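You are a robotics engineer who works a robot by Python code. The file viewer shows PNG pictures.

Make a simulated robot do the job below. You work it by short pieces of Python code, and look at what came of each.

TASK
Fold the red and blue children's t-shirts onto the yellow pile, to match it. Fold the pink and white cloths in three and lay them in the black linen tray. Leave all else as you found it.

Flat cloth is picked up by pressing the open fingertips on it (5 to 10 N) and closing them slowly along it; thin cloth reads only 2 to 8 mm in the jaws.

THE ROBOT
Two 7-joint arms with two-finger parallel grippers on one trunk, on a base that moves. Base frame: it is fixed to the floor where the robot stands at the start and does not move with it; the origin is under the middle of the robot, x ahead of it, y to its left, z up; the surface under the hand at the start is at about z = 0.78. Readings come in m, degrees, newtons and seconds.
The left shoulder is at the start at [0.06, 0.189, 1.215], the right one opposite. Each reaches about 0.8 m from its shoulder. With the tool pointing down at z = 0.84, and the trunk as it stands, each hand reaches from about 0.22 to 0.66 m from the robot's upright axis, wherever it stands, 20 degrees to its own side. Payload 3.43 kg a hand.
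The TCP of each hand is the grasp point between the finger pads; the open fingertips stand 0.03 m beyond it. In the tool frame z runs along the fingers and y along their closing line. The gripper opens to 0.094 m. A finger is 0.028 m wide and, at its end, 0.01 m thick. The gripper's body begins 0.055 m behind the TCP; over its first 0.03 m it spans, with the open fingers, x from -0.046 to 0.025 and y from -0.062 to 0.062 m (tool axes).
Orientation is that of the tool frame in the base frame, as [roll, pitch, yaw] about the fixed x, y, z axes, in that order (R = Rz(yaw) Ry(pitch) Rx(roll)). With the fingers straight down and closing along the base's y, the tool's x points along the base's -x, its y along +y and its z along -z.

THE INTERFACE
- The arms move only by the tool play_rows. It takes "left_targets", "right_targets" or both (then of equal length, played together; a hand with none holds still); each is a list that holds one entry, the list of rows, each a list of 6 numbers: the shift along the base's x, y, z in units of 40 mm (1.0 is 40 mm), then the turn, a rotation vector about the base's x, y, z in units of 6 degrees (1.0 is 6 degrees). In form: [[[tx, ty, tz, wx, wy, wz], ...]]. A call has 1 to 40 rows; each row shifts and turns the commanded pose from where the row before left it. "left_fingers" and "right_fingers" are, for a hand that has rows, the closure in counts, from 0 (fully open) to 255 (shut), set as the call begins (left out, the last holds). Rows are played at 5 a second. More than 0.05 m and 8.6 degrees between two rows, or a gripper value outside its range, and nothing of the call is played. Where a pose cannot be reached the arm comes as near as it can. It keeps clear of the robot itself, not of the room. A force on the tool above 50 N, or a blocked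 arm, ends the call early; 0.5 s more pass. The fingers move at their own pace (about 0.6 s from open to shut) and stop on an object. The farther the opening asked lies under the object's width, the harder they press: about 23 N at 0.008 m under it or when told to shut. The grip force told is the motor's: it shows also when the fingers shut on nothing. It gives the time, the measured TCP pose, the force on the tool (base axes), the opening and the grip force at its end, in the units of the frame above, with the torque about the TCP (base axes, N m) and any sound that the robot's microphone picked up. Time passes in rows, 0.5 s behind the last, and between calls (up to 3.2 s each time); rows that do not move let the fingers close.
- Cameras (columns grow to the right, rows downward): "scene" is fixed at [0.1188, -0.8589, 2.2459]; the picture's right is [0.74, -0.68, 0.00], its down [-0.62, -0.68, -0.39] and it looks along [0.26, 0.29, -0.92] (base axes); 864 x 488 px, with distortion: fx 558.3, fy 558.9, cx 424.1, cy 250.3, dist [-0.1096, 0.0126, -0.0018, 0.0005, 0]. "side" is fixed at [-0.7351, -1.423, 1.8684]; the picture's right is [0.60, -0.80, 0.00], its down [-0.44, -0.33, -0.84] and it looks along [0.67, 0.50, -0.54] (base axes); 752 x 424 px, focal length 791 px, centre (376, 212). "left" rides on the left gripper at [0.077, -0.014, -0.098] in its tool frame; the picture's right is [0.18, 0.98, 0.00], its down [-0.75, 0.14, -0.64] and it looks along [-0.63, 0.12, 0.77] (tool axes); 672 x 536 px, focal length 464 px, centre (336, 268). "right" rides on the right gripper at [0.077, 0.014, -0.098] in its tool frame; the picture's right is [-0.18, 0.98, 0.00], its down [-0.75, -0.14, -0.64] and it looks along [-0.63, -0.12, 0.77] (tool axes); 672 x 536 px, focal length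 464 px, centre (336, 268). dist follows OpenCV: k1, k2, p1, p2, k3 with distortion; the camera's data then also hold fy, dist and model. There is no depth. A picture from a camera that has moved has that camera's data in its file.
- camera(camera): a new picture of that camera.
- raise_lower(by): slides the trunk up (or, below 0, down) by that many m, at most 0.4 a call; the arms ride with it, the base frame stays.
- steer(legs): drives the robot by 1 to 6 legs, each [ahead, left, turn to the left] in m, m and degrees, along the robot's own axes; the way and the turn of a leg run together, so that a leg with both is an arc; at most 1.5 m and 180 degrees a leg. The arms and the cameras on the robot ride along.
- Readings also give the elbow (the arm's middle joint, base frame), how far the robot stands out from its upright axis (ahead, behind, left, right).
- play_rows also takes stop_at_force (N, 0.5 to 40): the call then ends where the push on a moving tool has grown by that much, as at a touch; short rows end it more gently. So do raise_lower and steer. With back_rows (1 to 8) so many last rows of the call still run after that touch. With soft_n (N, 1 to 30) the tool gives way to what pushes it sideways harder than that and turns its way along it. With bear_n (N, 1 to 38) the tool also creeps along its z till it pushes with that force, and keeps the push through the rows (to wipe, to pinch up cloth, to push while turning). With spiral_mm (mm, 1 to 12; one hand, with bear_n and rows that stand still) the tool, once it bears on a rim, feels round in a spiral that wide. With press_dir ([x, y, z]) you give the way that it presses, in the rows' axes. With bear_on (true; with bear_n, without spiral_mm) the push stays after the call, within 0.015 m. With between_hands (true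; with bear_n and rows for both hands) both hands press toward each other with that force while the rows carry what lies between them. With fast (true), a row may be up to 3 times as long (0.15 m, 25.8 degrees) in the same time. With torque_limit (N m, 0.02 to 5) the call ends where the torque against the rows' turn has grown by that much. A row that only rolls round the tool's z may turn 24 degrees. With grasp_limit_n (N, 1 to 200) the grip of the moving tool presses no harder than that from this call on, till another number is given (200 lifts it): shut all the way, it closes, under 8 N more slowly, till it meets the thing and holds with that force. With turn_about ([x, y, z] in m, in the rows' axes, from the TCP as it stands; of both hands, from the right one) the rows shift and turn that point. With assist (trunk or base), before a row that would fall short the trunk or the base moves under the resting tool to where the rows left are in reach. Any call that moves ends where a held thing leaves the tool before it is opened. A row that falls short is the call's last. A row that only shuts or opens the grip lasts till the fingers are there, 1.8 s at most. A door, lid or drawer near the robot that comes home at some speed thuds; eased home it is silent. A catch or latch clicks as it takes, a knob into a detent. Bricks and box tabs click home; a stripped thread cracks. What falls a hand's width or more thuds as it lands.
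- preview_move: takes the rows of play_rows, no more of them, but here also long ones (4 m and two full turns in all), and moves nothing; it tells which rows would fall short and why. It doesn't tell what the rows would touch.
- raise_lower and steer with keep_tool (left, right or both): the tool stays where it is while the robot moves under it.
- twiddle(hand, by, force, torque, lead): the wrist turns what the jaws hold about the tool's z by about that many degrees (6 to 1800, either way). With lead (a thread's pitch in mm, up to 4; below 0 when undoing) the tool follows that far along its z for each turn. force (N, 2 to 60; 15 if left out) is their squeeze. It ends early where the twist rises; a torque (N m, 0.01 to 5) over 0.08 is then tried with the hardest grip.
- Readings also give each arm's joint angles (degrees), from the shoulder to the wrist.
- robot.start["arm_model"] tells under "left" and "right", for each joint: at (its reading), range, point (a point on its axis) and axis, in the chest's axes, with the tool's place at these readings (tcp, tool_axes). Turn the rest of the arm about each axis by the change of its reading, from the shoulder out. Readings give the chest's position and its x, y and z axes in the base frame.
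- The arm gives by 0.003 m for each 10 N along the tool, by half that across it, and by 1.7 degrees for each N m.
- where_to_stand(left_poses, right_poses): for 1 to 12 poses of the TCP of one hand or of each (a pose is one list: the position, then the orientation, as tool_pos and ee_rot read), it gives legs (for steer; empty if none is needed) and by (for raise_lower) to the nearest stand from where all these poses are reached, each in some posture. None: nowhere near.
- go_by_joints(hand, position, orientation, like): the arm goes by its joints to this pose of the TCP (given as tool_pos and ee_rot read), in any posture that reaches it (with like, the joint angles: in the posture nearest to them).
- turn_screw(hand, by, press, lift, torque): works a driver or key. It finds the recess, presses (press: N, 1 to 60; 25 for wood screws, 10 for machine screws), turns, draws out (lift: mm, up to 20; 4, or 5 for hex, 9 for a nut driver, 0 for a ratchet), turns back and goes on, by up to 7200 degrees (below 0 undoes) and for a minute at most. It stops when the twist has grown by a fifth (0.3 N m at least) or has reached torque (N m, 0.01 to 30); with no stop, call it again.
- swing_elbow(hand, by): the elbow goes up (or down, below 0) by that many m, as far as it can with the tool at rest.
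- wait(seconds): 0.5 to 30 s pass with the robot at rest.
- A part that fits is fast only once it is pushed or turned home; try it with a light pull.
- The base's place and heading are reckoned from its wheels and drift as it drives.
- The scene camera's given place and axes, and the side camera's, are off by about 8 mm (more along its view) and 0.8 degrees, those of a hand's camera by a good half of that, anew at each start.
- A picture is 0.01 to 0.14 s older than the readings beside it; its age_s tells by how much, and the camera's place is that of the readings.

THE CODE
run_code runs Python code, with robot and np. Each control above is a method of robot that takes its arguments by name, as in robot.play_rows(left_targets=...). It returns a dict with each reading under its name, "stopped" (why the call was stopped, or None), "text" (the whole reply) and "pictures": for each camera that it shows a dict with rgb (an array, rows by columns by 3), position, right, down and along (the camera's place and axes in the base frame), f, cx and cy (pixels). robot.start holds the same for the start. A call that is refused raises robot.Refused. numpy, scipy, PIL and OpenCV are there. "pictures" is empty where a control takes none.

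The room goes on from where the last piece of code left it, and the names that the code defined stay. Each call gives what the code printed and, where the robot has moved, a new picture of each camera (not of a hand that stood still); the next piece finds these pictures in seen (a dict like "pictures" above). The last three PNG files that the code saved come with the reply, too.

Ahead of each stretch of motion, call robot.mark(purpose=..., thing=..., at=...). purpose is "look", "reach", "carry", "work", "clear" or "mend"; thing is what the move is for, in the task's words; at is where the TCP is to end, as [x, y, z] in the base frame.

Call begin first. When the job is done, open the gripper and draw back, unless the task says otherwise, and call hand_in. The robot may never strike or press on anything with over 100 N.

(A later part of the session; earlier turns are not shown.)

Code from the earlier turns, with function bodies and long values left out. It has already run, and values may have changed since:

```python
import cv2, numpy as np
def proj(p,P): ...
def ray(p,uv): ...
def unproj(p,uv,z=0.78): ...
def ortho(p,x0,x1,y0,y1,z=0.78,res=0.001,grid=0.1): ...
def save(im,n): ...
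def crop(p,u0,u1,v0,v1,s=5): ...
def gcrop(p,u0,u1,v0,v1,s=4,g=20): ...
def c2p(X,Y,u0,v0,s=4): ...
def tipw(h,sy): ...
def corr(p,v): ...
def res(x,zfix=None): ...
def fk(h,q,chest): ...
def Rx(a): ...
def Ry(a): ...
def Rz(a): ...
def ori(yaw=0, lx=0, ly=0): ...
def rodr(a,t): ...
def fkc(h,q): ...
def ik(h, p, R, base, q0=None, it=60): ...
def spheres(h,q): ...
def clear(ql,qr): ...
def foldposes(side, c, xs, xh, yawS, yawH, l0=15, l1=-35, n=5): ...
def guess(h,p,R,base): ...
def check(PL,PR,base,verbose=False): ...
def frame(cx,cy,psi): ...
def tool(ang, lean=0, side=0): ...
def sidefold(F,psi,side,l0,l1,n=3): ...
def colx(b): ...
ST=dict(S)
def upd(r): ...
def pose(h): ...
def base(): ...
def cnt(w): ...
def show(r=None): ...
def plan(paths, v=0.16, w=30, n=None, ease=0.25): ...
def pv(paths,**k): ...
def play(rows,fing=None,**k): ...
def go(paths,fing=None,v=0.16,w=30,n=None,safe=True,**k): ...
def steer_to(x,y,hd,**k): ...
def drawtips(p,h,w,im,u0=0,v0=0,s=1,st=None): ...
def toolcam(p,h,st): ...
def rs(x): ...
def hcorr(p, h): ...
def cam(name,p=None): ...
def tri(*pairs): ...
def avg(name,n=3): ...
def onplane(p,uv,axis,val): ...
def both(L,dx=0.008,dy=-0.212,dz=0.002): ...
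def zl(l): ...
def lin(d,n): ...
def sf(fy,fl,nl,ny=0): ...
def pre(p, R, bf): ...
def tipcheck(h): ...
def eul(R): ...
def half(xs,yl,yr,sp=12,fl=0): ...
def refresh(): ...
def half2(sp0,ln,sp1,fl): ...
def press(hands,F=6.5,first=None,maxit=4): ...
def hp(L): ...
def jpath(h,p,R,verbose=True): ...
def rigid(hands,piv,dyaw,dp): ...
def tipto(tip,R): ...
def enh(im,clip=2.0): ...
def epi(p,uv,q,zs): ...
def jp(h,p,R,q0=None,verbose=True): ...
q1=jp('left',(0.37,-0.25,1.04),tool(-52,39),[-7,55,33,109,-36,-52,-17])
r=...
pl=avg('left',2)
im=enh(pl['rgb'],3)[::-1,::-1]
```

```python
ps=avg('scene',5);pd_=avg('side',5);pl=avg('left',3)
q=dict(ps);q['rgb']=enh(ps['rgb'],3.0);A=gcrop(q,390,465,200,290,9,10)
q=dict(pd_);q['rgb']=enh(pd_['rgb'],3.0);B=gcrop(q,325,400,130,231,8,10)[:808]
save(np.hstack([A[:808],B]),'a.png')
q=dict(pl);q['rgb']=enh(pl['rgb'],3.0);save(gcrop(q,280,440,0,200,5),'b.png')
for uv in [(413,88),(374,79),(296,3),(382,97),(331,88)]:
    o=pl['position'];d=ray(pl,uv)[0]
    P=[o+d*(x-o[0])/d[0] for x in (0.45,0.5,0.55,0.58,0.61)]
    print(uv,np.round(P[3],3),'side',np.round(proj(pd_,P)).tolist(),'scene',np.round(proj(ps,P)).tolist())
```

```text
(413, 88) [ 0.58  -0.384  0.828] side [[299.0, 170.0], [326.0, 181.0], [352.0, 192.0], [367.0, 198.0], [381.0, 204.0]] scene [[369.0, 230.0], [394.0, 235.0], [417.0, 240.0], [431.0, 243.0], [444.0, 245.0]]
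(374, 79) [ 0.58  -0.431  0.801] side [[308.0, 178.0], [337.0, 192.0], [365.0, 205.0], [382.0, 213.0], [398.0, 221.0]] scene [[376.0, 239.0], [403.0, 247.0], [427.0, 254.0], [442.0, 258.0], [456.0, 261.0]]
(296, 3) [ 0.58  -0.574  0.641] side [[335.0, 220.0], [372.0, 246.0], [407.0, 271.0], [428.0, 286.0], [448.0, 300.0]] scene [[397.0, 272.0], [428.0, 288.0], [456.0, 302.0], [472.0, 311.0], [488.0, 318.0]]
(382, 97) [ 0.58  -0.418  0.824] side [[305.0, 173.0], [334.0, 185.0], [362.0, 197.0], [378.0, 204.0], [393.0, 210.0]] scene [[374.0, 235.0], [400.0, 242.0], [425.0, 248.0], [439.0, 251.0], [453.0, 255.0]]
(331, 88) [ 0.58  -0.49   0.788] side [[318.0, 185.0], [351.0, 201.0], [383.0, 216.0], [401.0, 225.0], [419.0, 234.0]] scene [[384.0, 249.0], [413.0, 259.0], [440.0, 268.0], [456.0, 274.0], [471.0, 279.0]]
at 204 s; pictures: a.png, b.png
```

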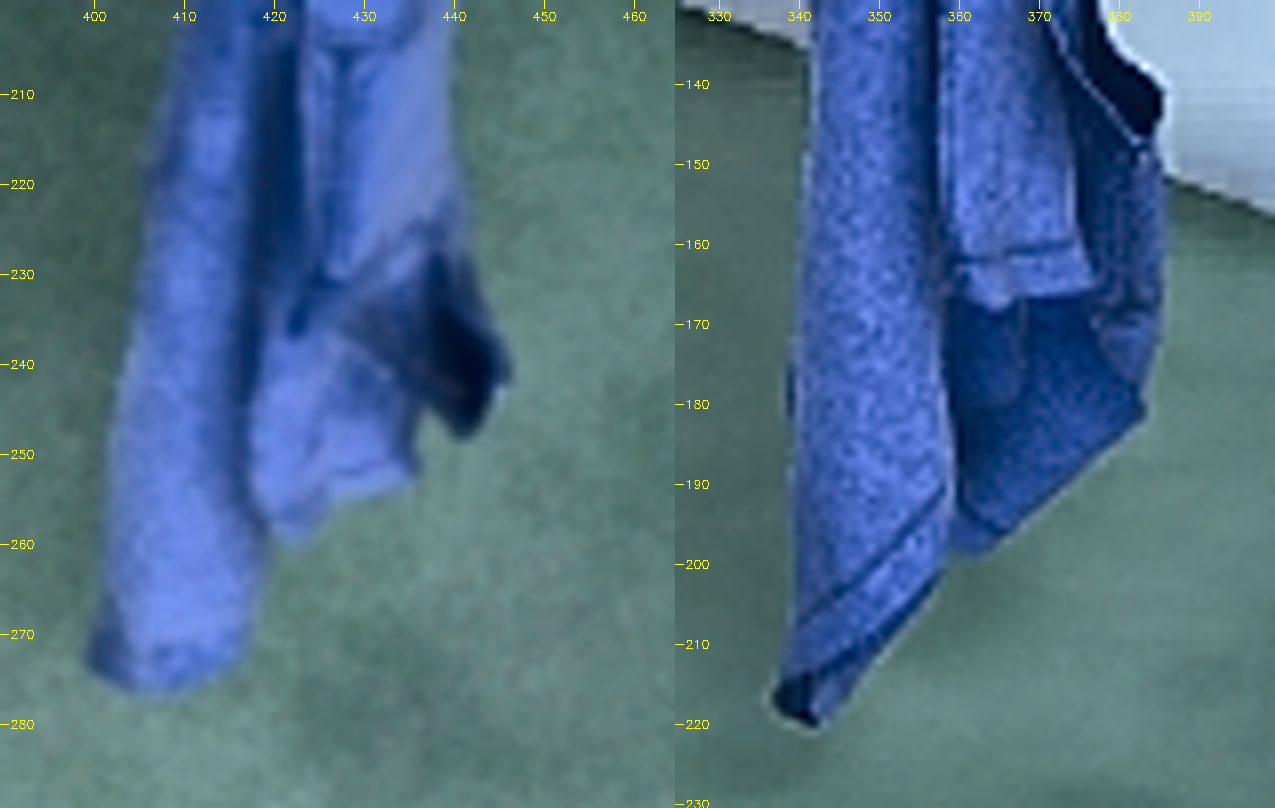

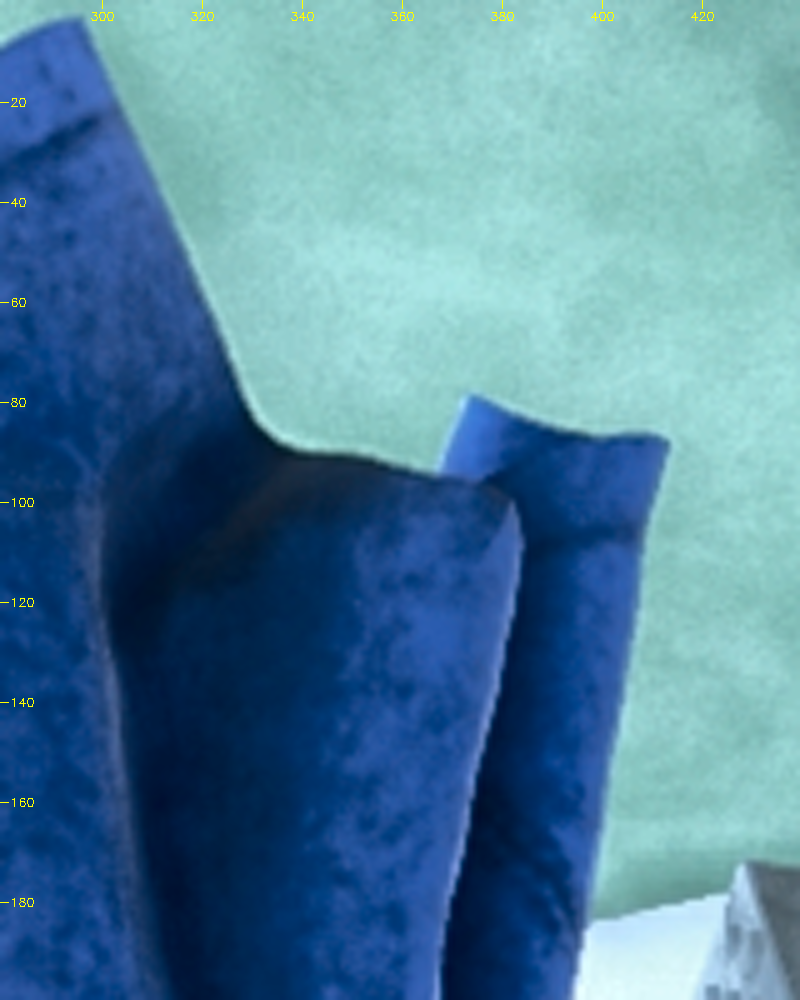

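```python
print(tri((pl,(374,79)),(pd_,(363,199))),tri((ps,(406,275)),(pd_,(341,220))),tri((pl,(296,3)),(pd_,(341,220))))
RH=Ry(-30)@tool(-90,-10)
paths={'right':[((0.48,-0.32,1.42),RH)],'left':[((0.35,-0.27,0.99),tool(-15,45))]}
pv(paths,v=0.08,w=25)
ql,e=ik('left',*paths['left'][0],base(),ST['left_joint angles']);qr,e2=ik('right',*paths['right'][0],base(),ST['right_joint angles'])
print(np.round(ql),e,np.round(qr),e2,clear(ql,qr))
for ang in(-40,-15,10):
  for lean in(45,60):
    q,e=ik('left',(0.47,-0.32,0.93),tool(ang,lean),base(),ql);print(ang,lean,np.round(q),round(e,4),np.round(clear(q,qr),3))
```

```text
(array([ 0.546 , -0.396 ,  0.8401]), array([0.0059, 0.0059])) (array([ 0.4583, -0.4088,  0.836 ]), array([0.0052, 0.0052])) (array([ 0.4587, -0.3978,  0.8274]), array([0.0047, 0.0047]))
preview 21 every row is in reach
[-41.  67.  42. 102.  19. -73.  13.] 4.550548899758252e-05 [-24.  14.  -9. 118.  -6.  25. 116.] 0.0001803776370440662 (np.float64(0.055463177111989566), np.float64(0.03352171984402348))
-40 45 [-22.  82.  26.  78. -17. -50.  -2.] 0.0 [0.086 0.17 ]
-40 60 [-19.  89.  29.  71. -19. -68.  -3.] 0.0 [0.129 0.157]
-15 45 [-33.  82.  26.  77.  17. -50.   2.] 0.0 [0.069 0.14 ]
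-15 60 [-36.  89.  29.  70.  19. -68.   3.] 0.0 [0.111 0.119]
10 45 [-43.  86.  20.  74.  53. -44.  -1.] 0.0 [0.074 0.124]
10 60 [-47.  93.  22.  66.  57. -60.   0.] 0.0 [0.122 0.098]
at 204 s; pictures: scene, side
```

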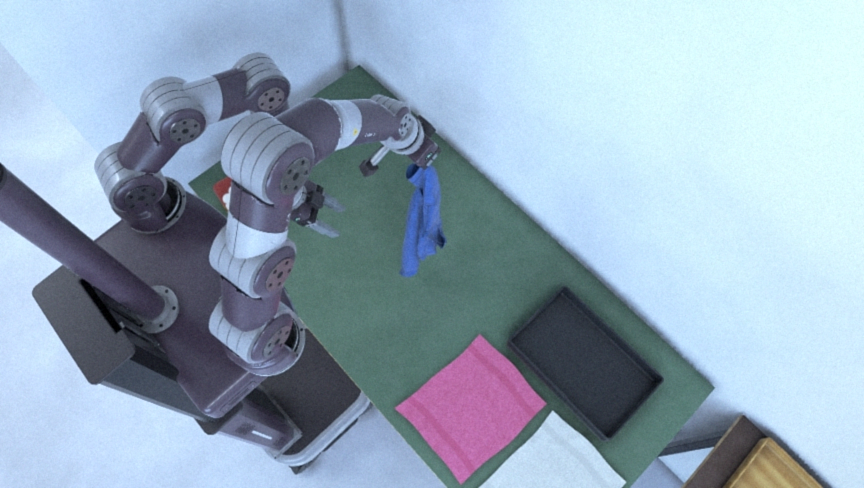

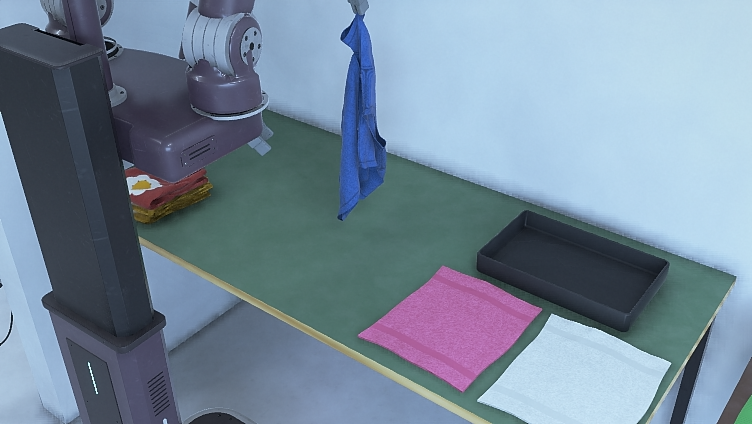

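```python
robot.mark(purpose='reach',thing='blue t-shirt',at=[0.385,-0.27,0.985])
paths={'right':[((0.515,-0.325,1.42),RH)],'left':[((0.385,-0.27,0.985),tool(-22,45))]}
r=go(paths,{'left':cnt(0.05)},v=0.08,w=24);show(r)
def lv(p,s=1.8): return cv2.resize(enh(p['rgb'],3)[::-1,::-1],None,fx=s,fy=s,interpolation=cv2.INTER_CUBIC)
pl=cam('left');save(lv(pl),'a.png')
```

```text
left [0.3854, -0.2697, 0.9849] [-179.5, 44.9, 158.4] F [-0.1, 0.5, 0.5] w 0.0498 0.1 q [-30.5, 67.5, 39.6, 98.9, 6.0, -70.9, 4.2]
right [0.5141, -0.3251, 1.4202] [149.4, -8.6, 95.0] F [-0.6, 0.2, -0.9] w 0.0027 23.2 q [-21.4, 17.5, -7.4, 111.9, -2.9, 26.3, 111.2]
base (0.0165, -0.305, 0.3, 1.4075) t 209.1
at 210 s; pictures: scene, right, left, side, a.png
```

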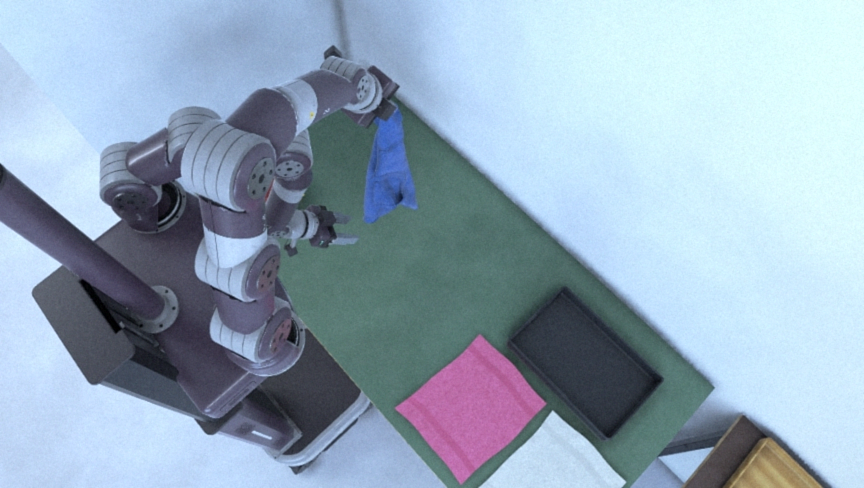

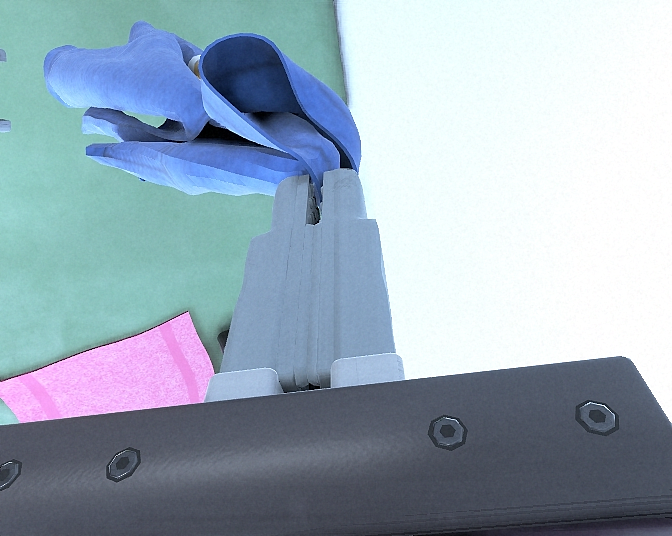

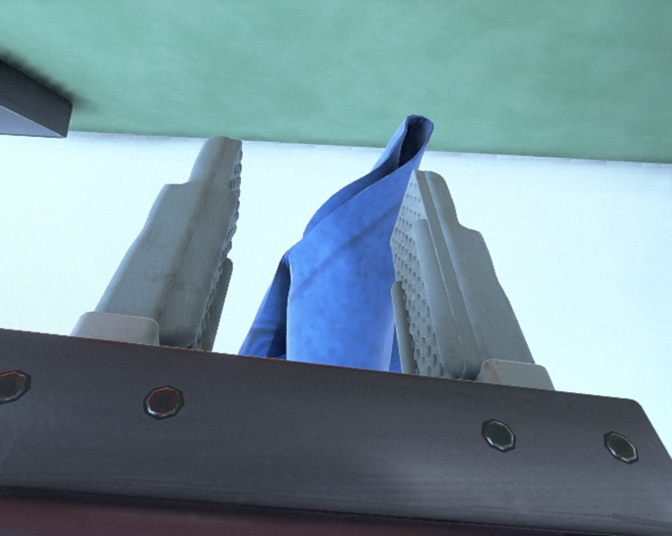

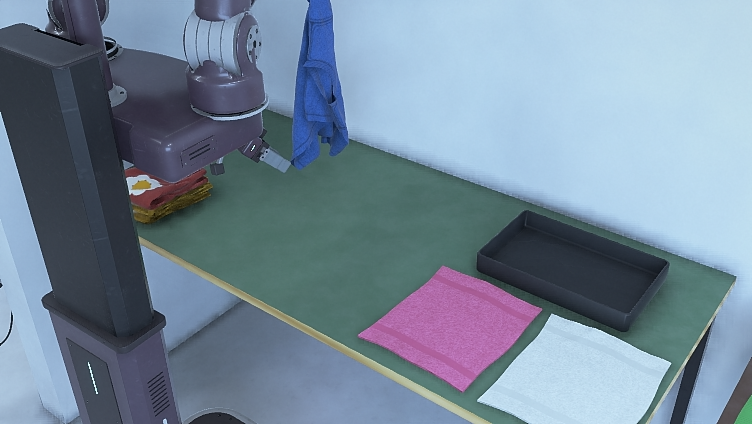

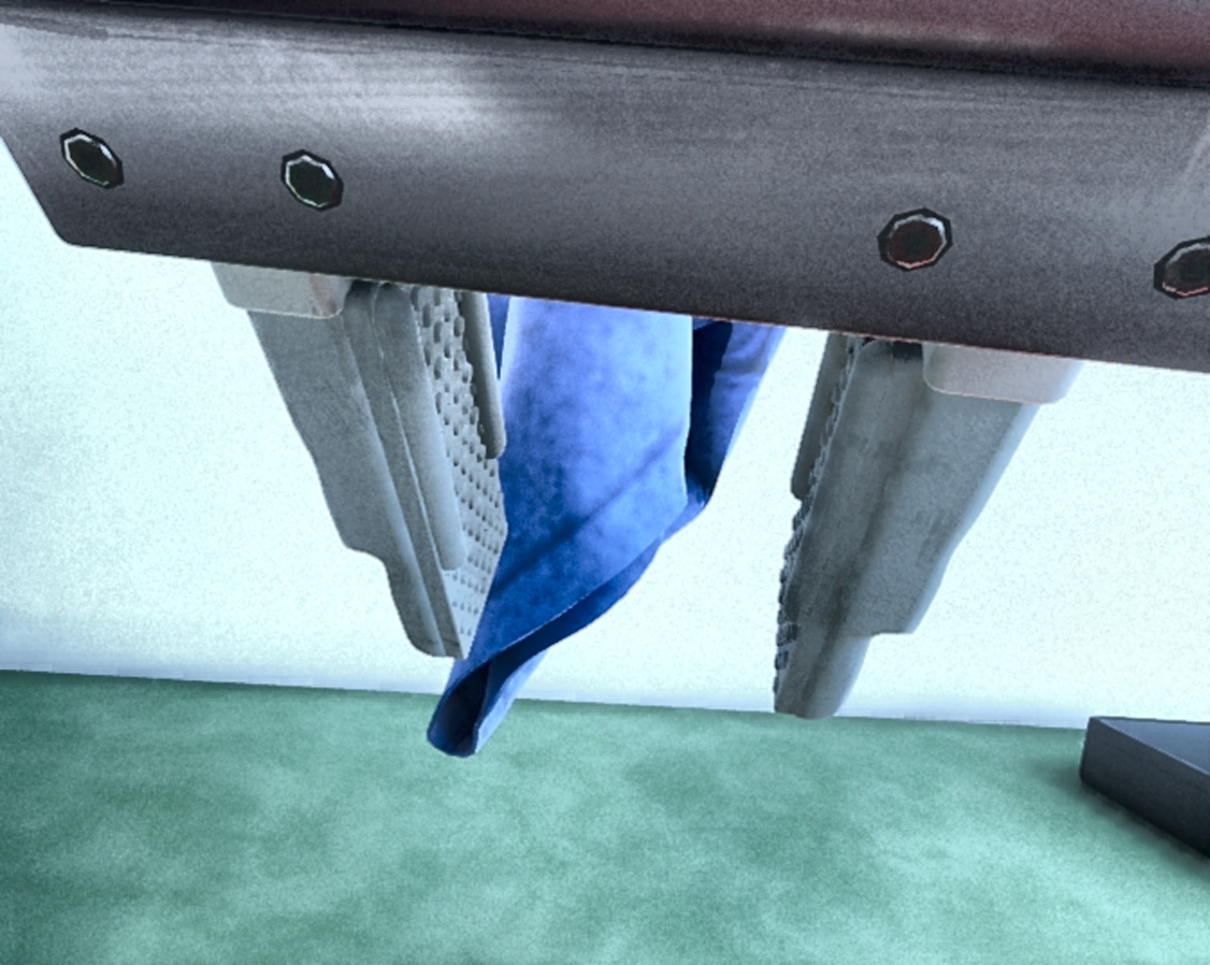

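```python
ps=avg('scene',3);pd_=avg('side',3);pl=cam('left');pr=cam('right')
q=dict(ps);q['rgb']=enh(ps['rgb'],3.0);A=gcrop(q,345,440,100,240,6,10)
q=dict(pd_);q['rgb']=enh(pd_['rgb'],3.0);B=gcrop(q,270,370,12,180,5,10)
save(np.hstack([A,B]),'a.png')
q=dict(pr);q['rgb']=enh(pr['rgb'],3.0);save(gcrop(q,20,400,0,240,3),'b.png')
save(lv(pl,1.3),'c.png')
```

```text
at 210 s; pictures: a.png, b.png, c.png
```

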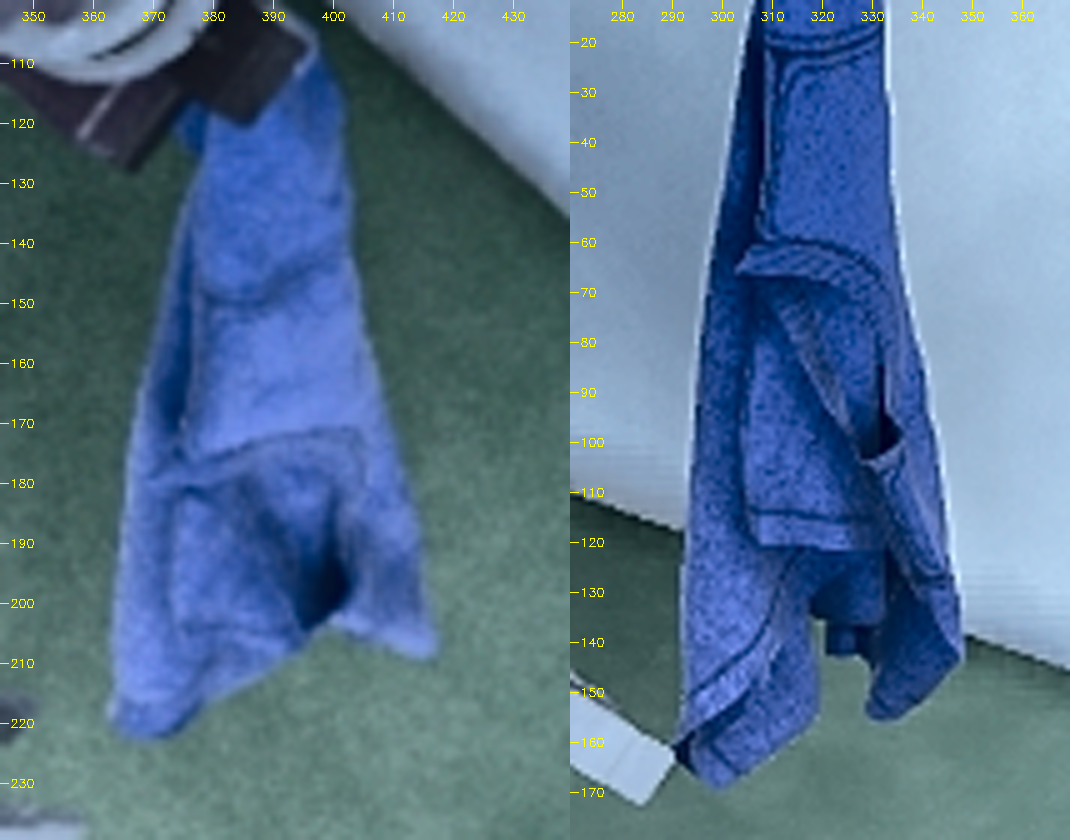

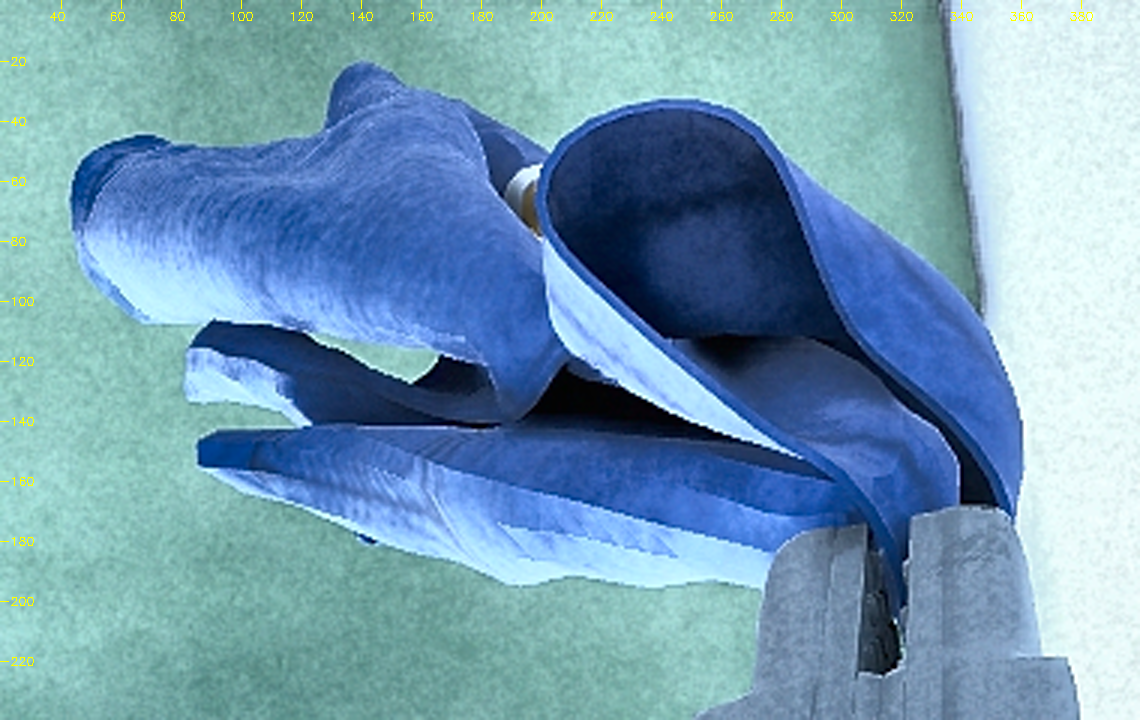

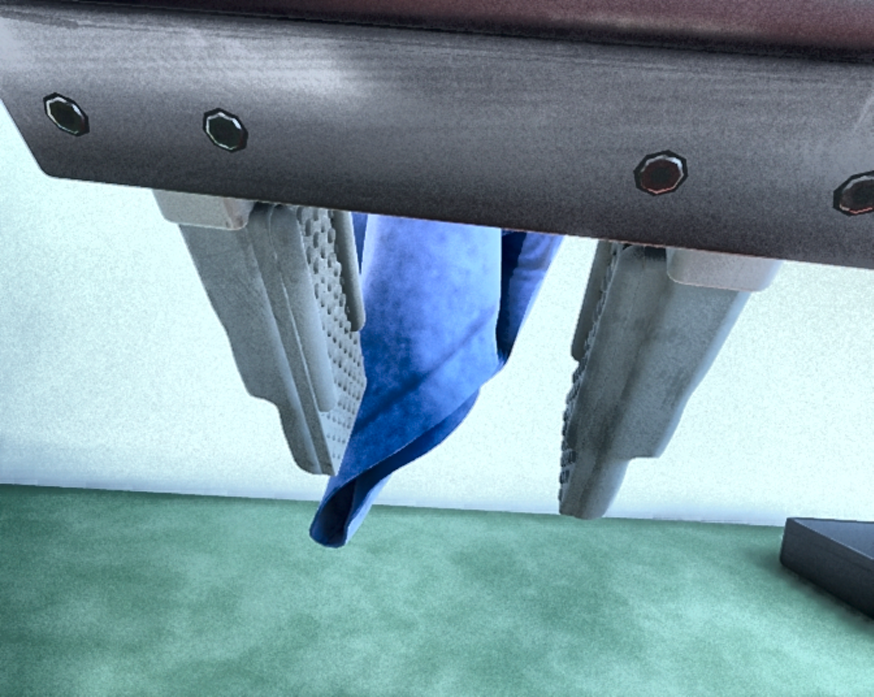

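```python
def epi(p,uv,axis,vals,qs):
    o=p['position'];d=ray(p,uv)[0];P=np.array([o+d*(x-o[axis])/d[axis] for x in vals])
    print(uv);
    for i,x in enumerate(P): print('   ',np.round(x,3),[np.round(proj(q,x)[0]).astype(int).tolist() for q in qs])
for uv in [(331,155),(348,143),(326,142),(299,169),(305,120),(318,152)]:
    epi(pd_,uv,0,[0.46,0.50,0.54,0.58],[ps,pr,pl])
```

```text
(331, 155)
    [ 0.46  -0.378  1.   ] [[394, 241], [101, 184], [140, 290]]
    [ 0.5   -0.343  0.971] [[398, 227], [125, 134], [253, 250]]
    [ 0.54  -0.308  0.942] [[401, 214], [146, 89], [340, 219]]
    [ 0.58  -0.272  0.913] [[404, 202], [166, 46], [410, 195]]
(348, 143)
    [ 0.46  -0.429  1.047] [[408, 247], [126, 243], [35, 372]]
    [ 0.5   -0.396  1.02 ] [[411, 233], [150, 192], [154, 326]]
    [ 0.54  -0.362  0.992] [[414, 219], [172, 145], [246, 290]]
    [ 0.58  -0.329  0.965] [[417, 206], [193, 101], [320, 261]]
(326, 142)
    [ 0.46  -0.365  1.03 ] [[390, 233], [97, 177], [154, 356]]
    [ 0.5   -0.329  1.001] [[394, 218], [122, 124], [269, 308]]
    [ 0.54  -0.293  0.973] [[397, 205], [145, 76], [356, 272]]
    [ 0.58  -0.258  0.945] [[400, 193], [167, 31], [426, 243]]
(299, 169)
    [ 0.46  -0.274  0.928] [[370, 226], [54, 73], [375, 152]]
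    [ 0.5   -0.236  0.897] [[373, 213], [78, 25], [472, 123]]
    [ 0.54  -0.197  0.865] [[376, 201], [99, -19], [546, 101]]
    [ 0.58  -0.158  0.834] [[379, 190], [119, -60], [605, 84]]
(305, 120)
    [ 0.46  -0.304  1.067] [[373, 209], [68, 116], [264, 468]]
    [ 0.5   -0.266  1.04 ] [[376, 195], [97, 56], [376, 404]]
    [ 0.54  -0.229  1.013] [[380, 181], [124, 0], [461, 355]]
    [ 0.58  -0.191  0.986] [[383, 169], [149, -51], [527, 317]]
(318, 152)
    [ 0.46  -0.339  0.995] [[384, 232], [84, 145], [217, 289]]
    [ 0.5   -0.302  0.966] [[387, 218], [108, 94], [326, 247]]
    [ 0.54  -0.266  0.937] [[390, 205], [131, 47], [410, 216]]
    [ 0.58  -0.229  0.907] [[393, 193], [151, 4], [477, 190]]
at 210 s; pictures: none, as the robot has not moved
```

```python
show()
RH2=Ry(-30)@tool(90,10)
paths={'right':[((0.515,-0.325,1.42),Ry(-30)@tool(0,0)),((0.515,-0.325,1.42),RH2)],
       'left':[((0.41,-0.215,0.985),tool(-50,47)),((0.465,-0.18,0.98),tool(-80,50))]}
pv(paths,v=0.08,w=35)
ql=np.array(ST['left_joint angles']);qr=np.array(ST['right_joint angles'])
for i in range(2):
    ql,e=ik('left',*paths['left'][i],base(),ql);qr,e2=ik('right',*paths['right'][i],base(),qr)
    print(np.round(ql),round(e,4),np.round(qr),round(e2,4),np.round(clear(ql,qr),3))
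for ang in(-100,-80,-60):
  for lean in(50,70):
    q,e=ik('left',(0.495,-0.33,0.935),tool(ang,lean),base(),ql);print(ang,lean,np.round(q),round(e,4),np.round(clear(q,qr),3))
```

```text
left [0.3854, -0.2697, 0.9849] [-179.5, 44.9, 158.4] F [-0.1, 0.5, 0.5] w 0.0498 0.1 q [-30.5, 67.5, 39.6, 98.9, 6.0, -70.9, 4.2]
right [0.5141, -0.3251, 1.4202] [149.4, -8.6, 95.0] F [-0.6, 0.2, -0.9] w 0.0027 23.2 q [-21.4, 17.5, -7.4, 111.9, -2.9, 26.3, 111.2]
base (0.0165, -0.305, 0.3, 1.4075) t 209.1
preview 28 every row is in reach
[  3.  69.  35.  95. -43. -60. -18.] 0.0001 [-26.  21.  -8. 108. -23.  35.  43.] 0.0 [0.15  0.132]
[ 14.  83.  14.  78. -99. -51.   8.] 0.0002 [-21.  19.  -9. 111.  -2.  27. -70.] 0.0 [0.213 0.223]
-100 50 [  -8.  106.   -1.   48. -113.  -56.   33.] 0.0001 [0.167 0.259]
-100 70 [  -4.  137.  -16.   12. -109.  -80.   46.] 0.0125 [0.238 0.234]
-80 50 [ -9.  95.   9.  63. -83. -47.  17.] 0.0001 [0.14  0.236]
-80 70 [ -4. 110.   5.  48. -83. -67.  17.] 0.0003 [0.207 0.231]
-60 50 [-13.  88.  18.  70. -49. -48.   3.] 0.0001 [0.119 0.208]
-60 70 [ -9. 101.  16.  60. -52. -68.   2.] 0.0001 [0.181 0.2  ]
at 210 s; pictures: scene, side
```

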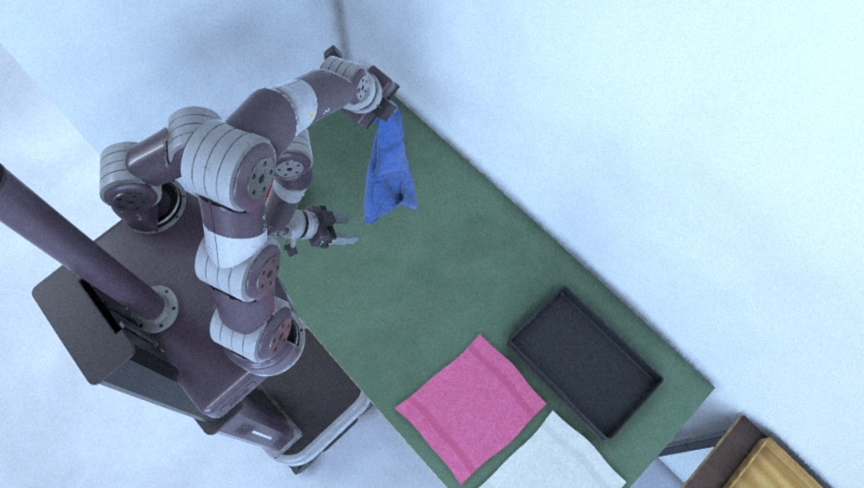

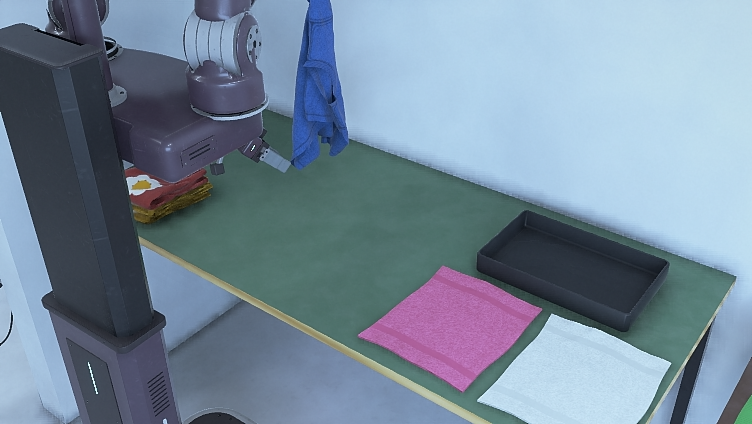

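```python
robot.mark(purpose='reach',thing='blue t-shirt',at=[0.465,-0.18,0.98])
r=go(paths,v=0.08,w=35);show(r)
def look3(box_s=(345,440,100,250),box_d=(270,380,12,200)):
    global ps,pd_,pl,pr
    ps=avg('scene',3);pd_=avg('side',3);pl=cam('left');pr=cam('right')
    q=dict(ps);q['rgb']=enh(ps['rgb'],3.0);A=gcrop(q,*box_s,6,10)
    q=dict(pd_);q['rgb']=enh(pd_['rgb'],3.0);B=gcrop(q,*box_d,5,10)
    h=min(A.shape[0],B.shape[0]);save(np.hstack([A[:h],B[:h]]),'a.png')
look3()
```

```text
left [0.4645, -0.1796, 0.9797] [179.6, 50.5, 99.8] F [-0.8, 1.6, -0.7] w 0.0498 0.1 q [13.8, 81.1, 16.3, 77.5, -97.8, -51.0, 6.1]
right [0.5149, -0.3246, 1.4193] [-149.5, 8.9, -85.2] F [-0.6, -0.2, -0.7] w 0.0025 22.7 q [-21.2, 16.5, -5.5, 111.2, -2.2, 26.1, -69.3]
base (0.0165, -0.305, 0.3, 1.4075) t 216.4
at 220 s; pictures: scene, right, left, side, a.png
```

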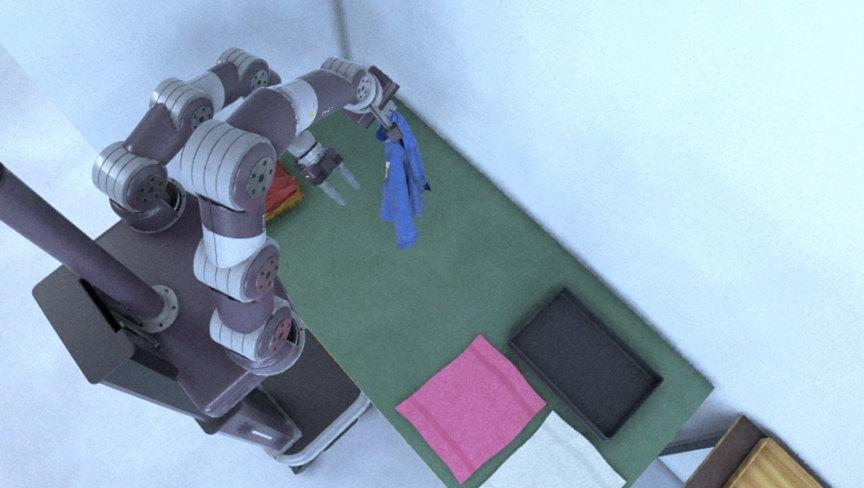

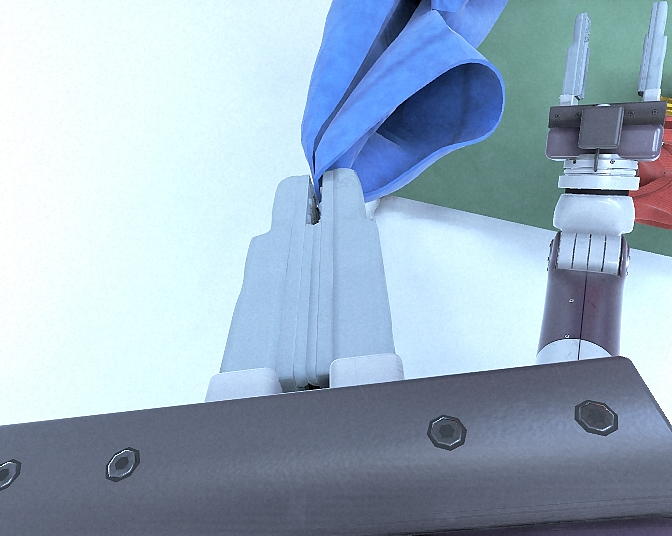

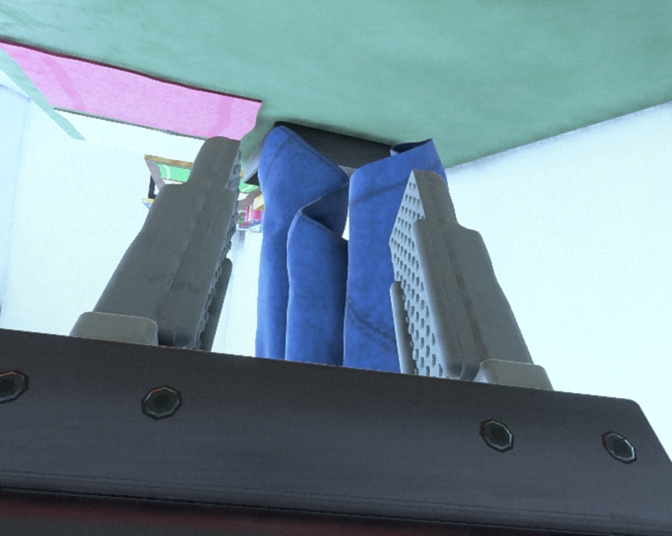

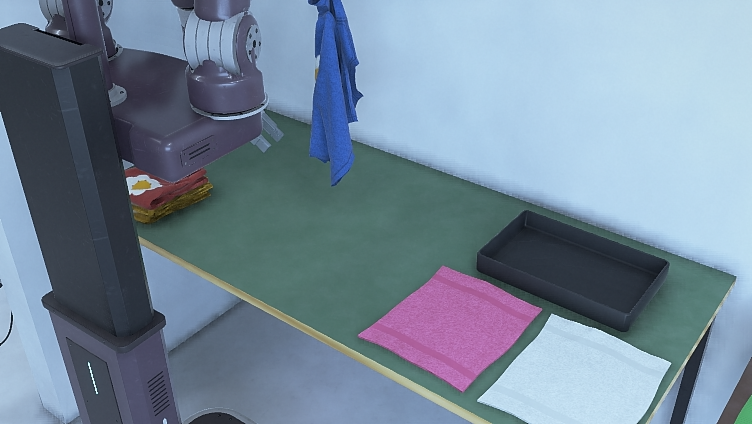

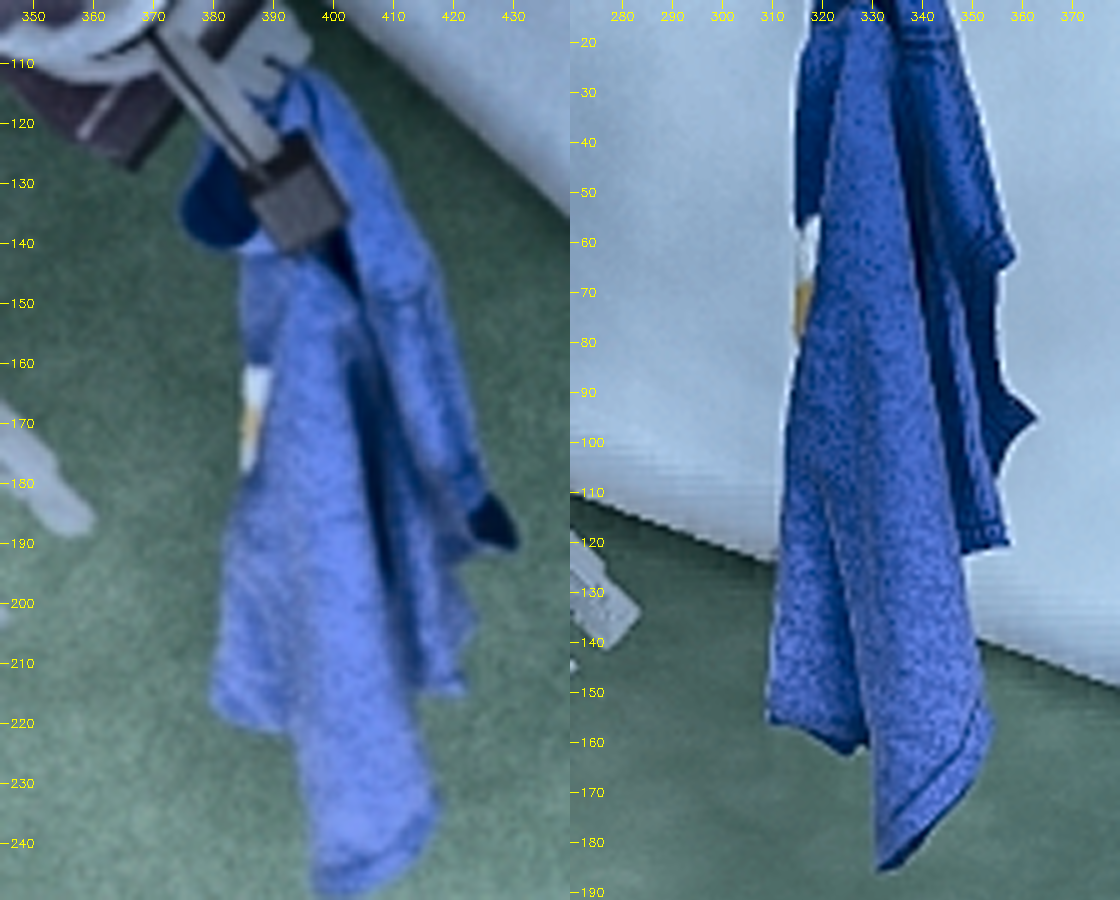

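```python
pl=cam('left');pd_=avg('side',3);ps=avg('scene',2)
q=dict(pl);q['rgb']=enh(pl['rgb'],3.0);save(gcrop(q,230,480,100,380,4),'a.png')
q=dict(pd_);q['rgb']=enh(pd_['rgb'],3.0);save(gcrop(q,295,385,90,200,8,10),'b.png')
print(ST['time_s'])
for uv in [(430,139),(390,148),(352,172),(277,122),(300,210)]:
    epi(pl,uv,1,[-0.24,-0.28,-0.32,-0.36,-0.40],[pd_,ps])
```

```text
216.4
(430, 139)
    [ 0.523 -0.24   0.923] [[306, 157], [380, 205]]
    [ 0.542 -0.28   0.91 ] [[324, 163], [395, 212]]
    [ 0.562 -0.32   0.897] [[341, 169], [410, 220]]
    [ 0.582 -0.36   0.884] [[359, 175], [426, 228]]
    [ 0.601 -0.4    0.871] [[377, 182], [441, 235]]
(390, 148)
    [ 0.505 -0.24   0.931] [[301, 157], [375, 207]]
    [ 0.521 -0.28   0.919] [[318, 163], [389, 216]]
    [ 0.537 -0.32   0.908] [[335, 169], [403, 224]]
    [ 0.553 -0.36   0.896] [[352, 176], [418, 232]]
    [ 0.568 -0.4    0.885] [[369, 182], [432, 240]]
(352, 172)
    [ 0.49  -0.24   0.944] [[296, 154], [370, 208]]
    [ 0.503 -0.28   0.935] [[312, 160], [384, 217]]
    [ 0.515 -0.32   0.926] [[329, 166], [397, 226]]
    [ 0.528 -0.36   0.918] [[345, 172], [411, 234]]
    [ 0.54  -0.4    0.909] [[361, 178], [424, 243]]
(277, 122)
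    [ 0.458 -0.24   0.931] [[288, 164], [361, 218]]
    [ 0.463 -0.28   0.919] [[302, 173], [373, 229]]
    [ 0.468 -0.32   0.907] [[316, 181], [384, 239]]
    [ 0.474 -0.36   0.896] [[331, 189], [396, 250]]
    [ 0.479 -0.4    0.884] [[345, 198], [407, 261]]
(300, 210)
    [ 0.471 -0.24   0.962] [[291, 151], [364, 209]]
    [ 0.48  -0.28   0.958] [[305, 156], [376, 218]]
    [ 0.488 -0.32   0.953] [[321, 161], [389, 227]]
    [ 0.496 -0.36   0.949] [[336, 166], [401, 236]]
    [ 0.504 -0.4    0.944] [[351, 172], [414, 246]]
at 220 s; pictures: a.png, b.png
```

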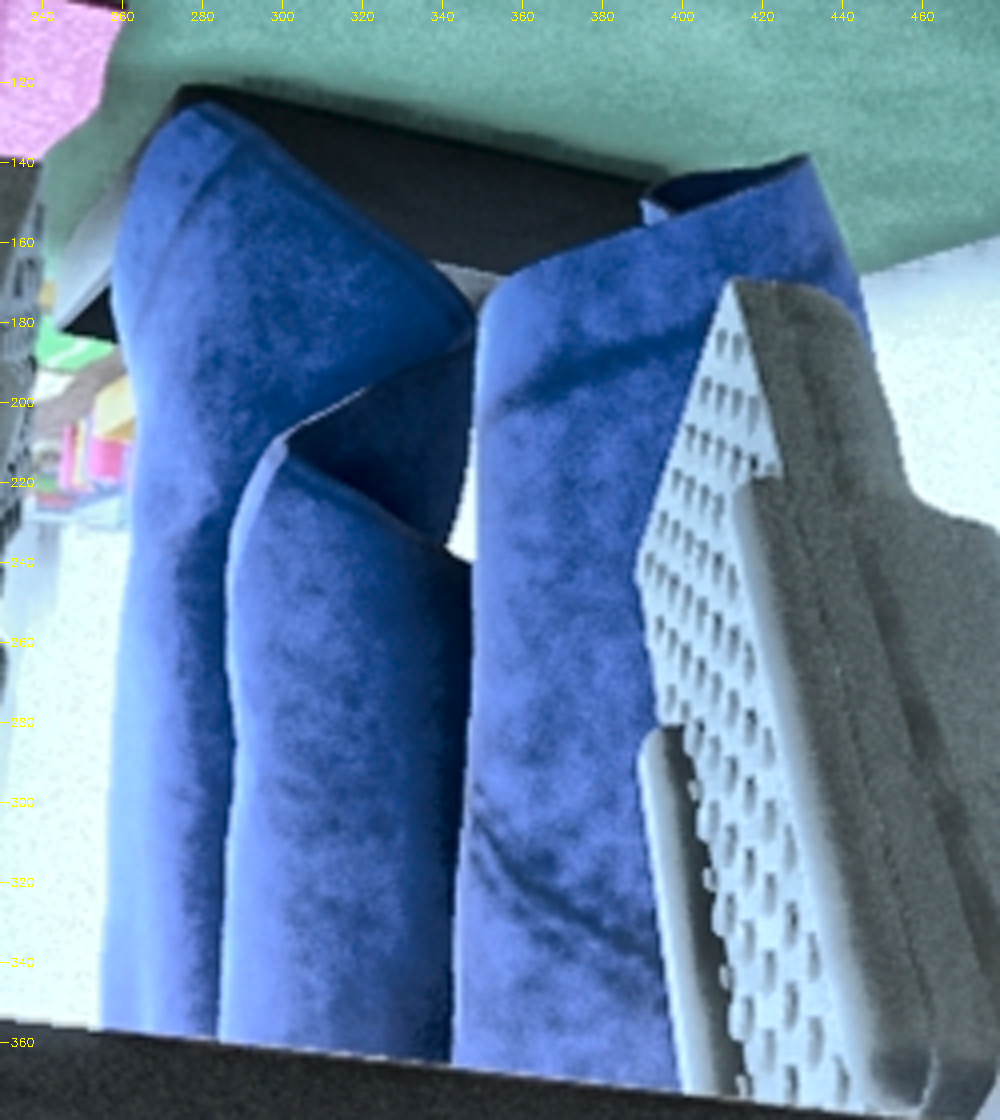

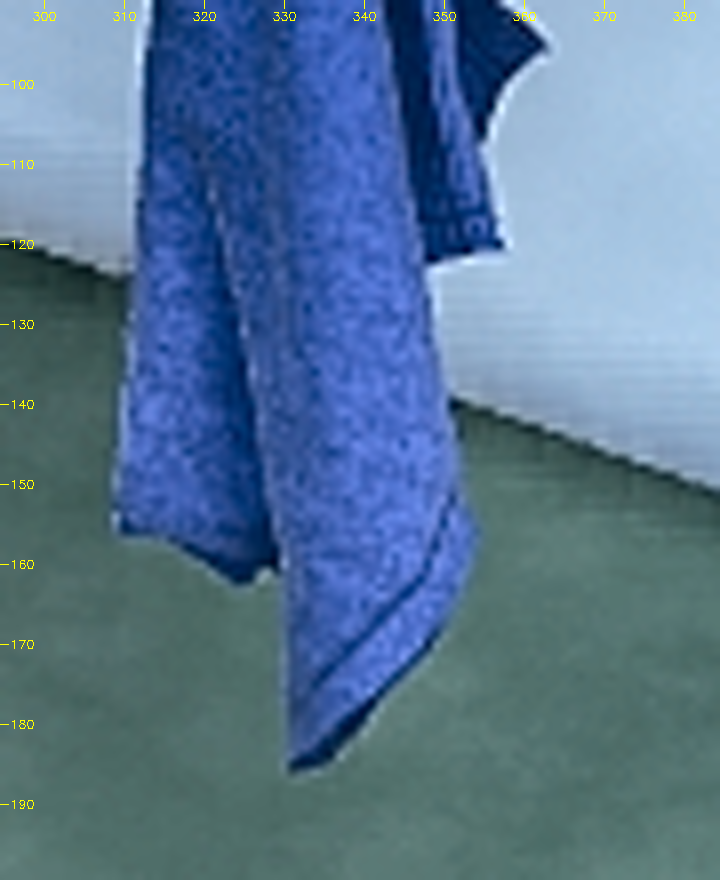

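```python
ql=np.array(ST['left_joint angles']);qr=np.array(ST['right_joint angles'])
RH3=Ry(-27)@tool(135,5)
pR=(0.44,-0.30,1.45)
qr1,e=ik('right',pR,RH3,base(),qr);print(np.round(qr1),e)
for p,ang,lean in [((0.51,-0.175,1.0),-115,48),((0.475,-0.245,0.95),-115,48),((0.475,-0.245,0.95),-130,48),((0.475,-0.245,0.95),-145,45),((0.475,-0.245,0.95),-115,62),((0.475,-0.245,0.95),-130,60)]:
    q,e=ik('left',p,tool(ang,lean),base(),ql);print(p,ang,lean,np.round(q),round(e,4),np.round(clear(q,qr1),3))
```

```text
[-32.  12.  -8. 112. -13.  44. -95.] 1.69998083562643e-05
(0.51, -0.175, 1.0) -115 48 [   9.  101.   -5.   45. -140.  -75.   33.] 0.0001 [0.189 0.256]
(0.475, -0.245, 0.95) -115 48 [   1.  103.   -1.   49. -132.  -65.   29.] 0.0001 [0.164 0.256]
(0.475, -0.245, 0.95) -130 48 [  -2.  119.  -11.   25. -144.  -83.   35.] 0.0002 [0.198 0.256]
(0.475, -0.245, 0.95) -145 45 [  -5.  114.   -9.   28. -153.  -83.   28.] 0.0135 [0.171 0.256]
(0.475, -0.245, 0.95) -115 62 [   4.  127.  -12.   20. -129.  -88.   39.] 0.0043 [0.238 0.254]
(0.475, -0.245, 0.95) -130 60 [   0.  133.  -17.    9. -139.  -98.   39.] 0.0308 [0.238 0.252]
at 220 s; pictures: none, as the robot has not moved
```

```python
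robot.mark(purpose='reach',thing='blue t-shirt',at=[0.495,-0.15,1.0])
r=go({'right':[((0.44,-0.30,1.45),RH3)],'left':[((0.495,-0.15,1.0),tool(-112,48))]},v=0.05,w=25);show(r)
look3((320,415,110,260),(245,355,12,200))
q=dict(pl);q['rgb']=enh(pl['rgb'],3.0);save(gcrop(q,180,500,60,380,3),'b.png')
```

```text
left [0.496, -0.1497, 0.9999] [-179.5, 48.1, 68.2] F [-1.3, 2.1, -0.6] w 0.0498 0.0 q [12.2, 94.5, -0.3, 53.6, -139.5, -70.1, 28.0]
right [0.44, -0.2992, 1.4515] [-161.0, -14.0, -46.3] F [-0.2, 0.0, -0.6] w 0.0024 22.7 q [-32.5, 10.3, -7.6, 111.8, -13.5, 44.6, -95.4]
base (0.0165, -0.305, 0.3, 1.4075) t 222.5
at 224 s; pictures: scene, right, left, side, a.png, b.png
```

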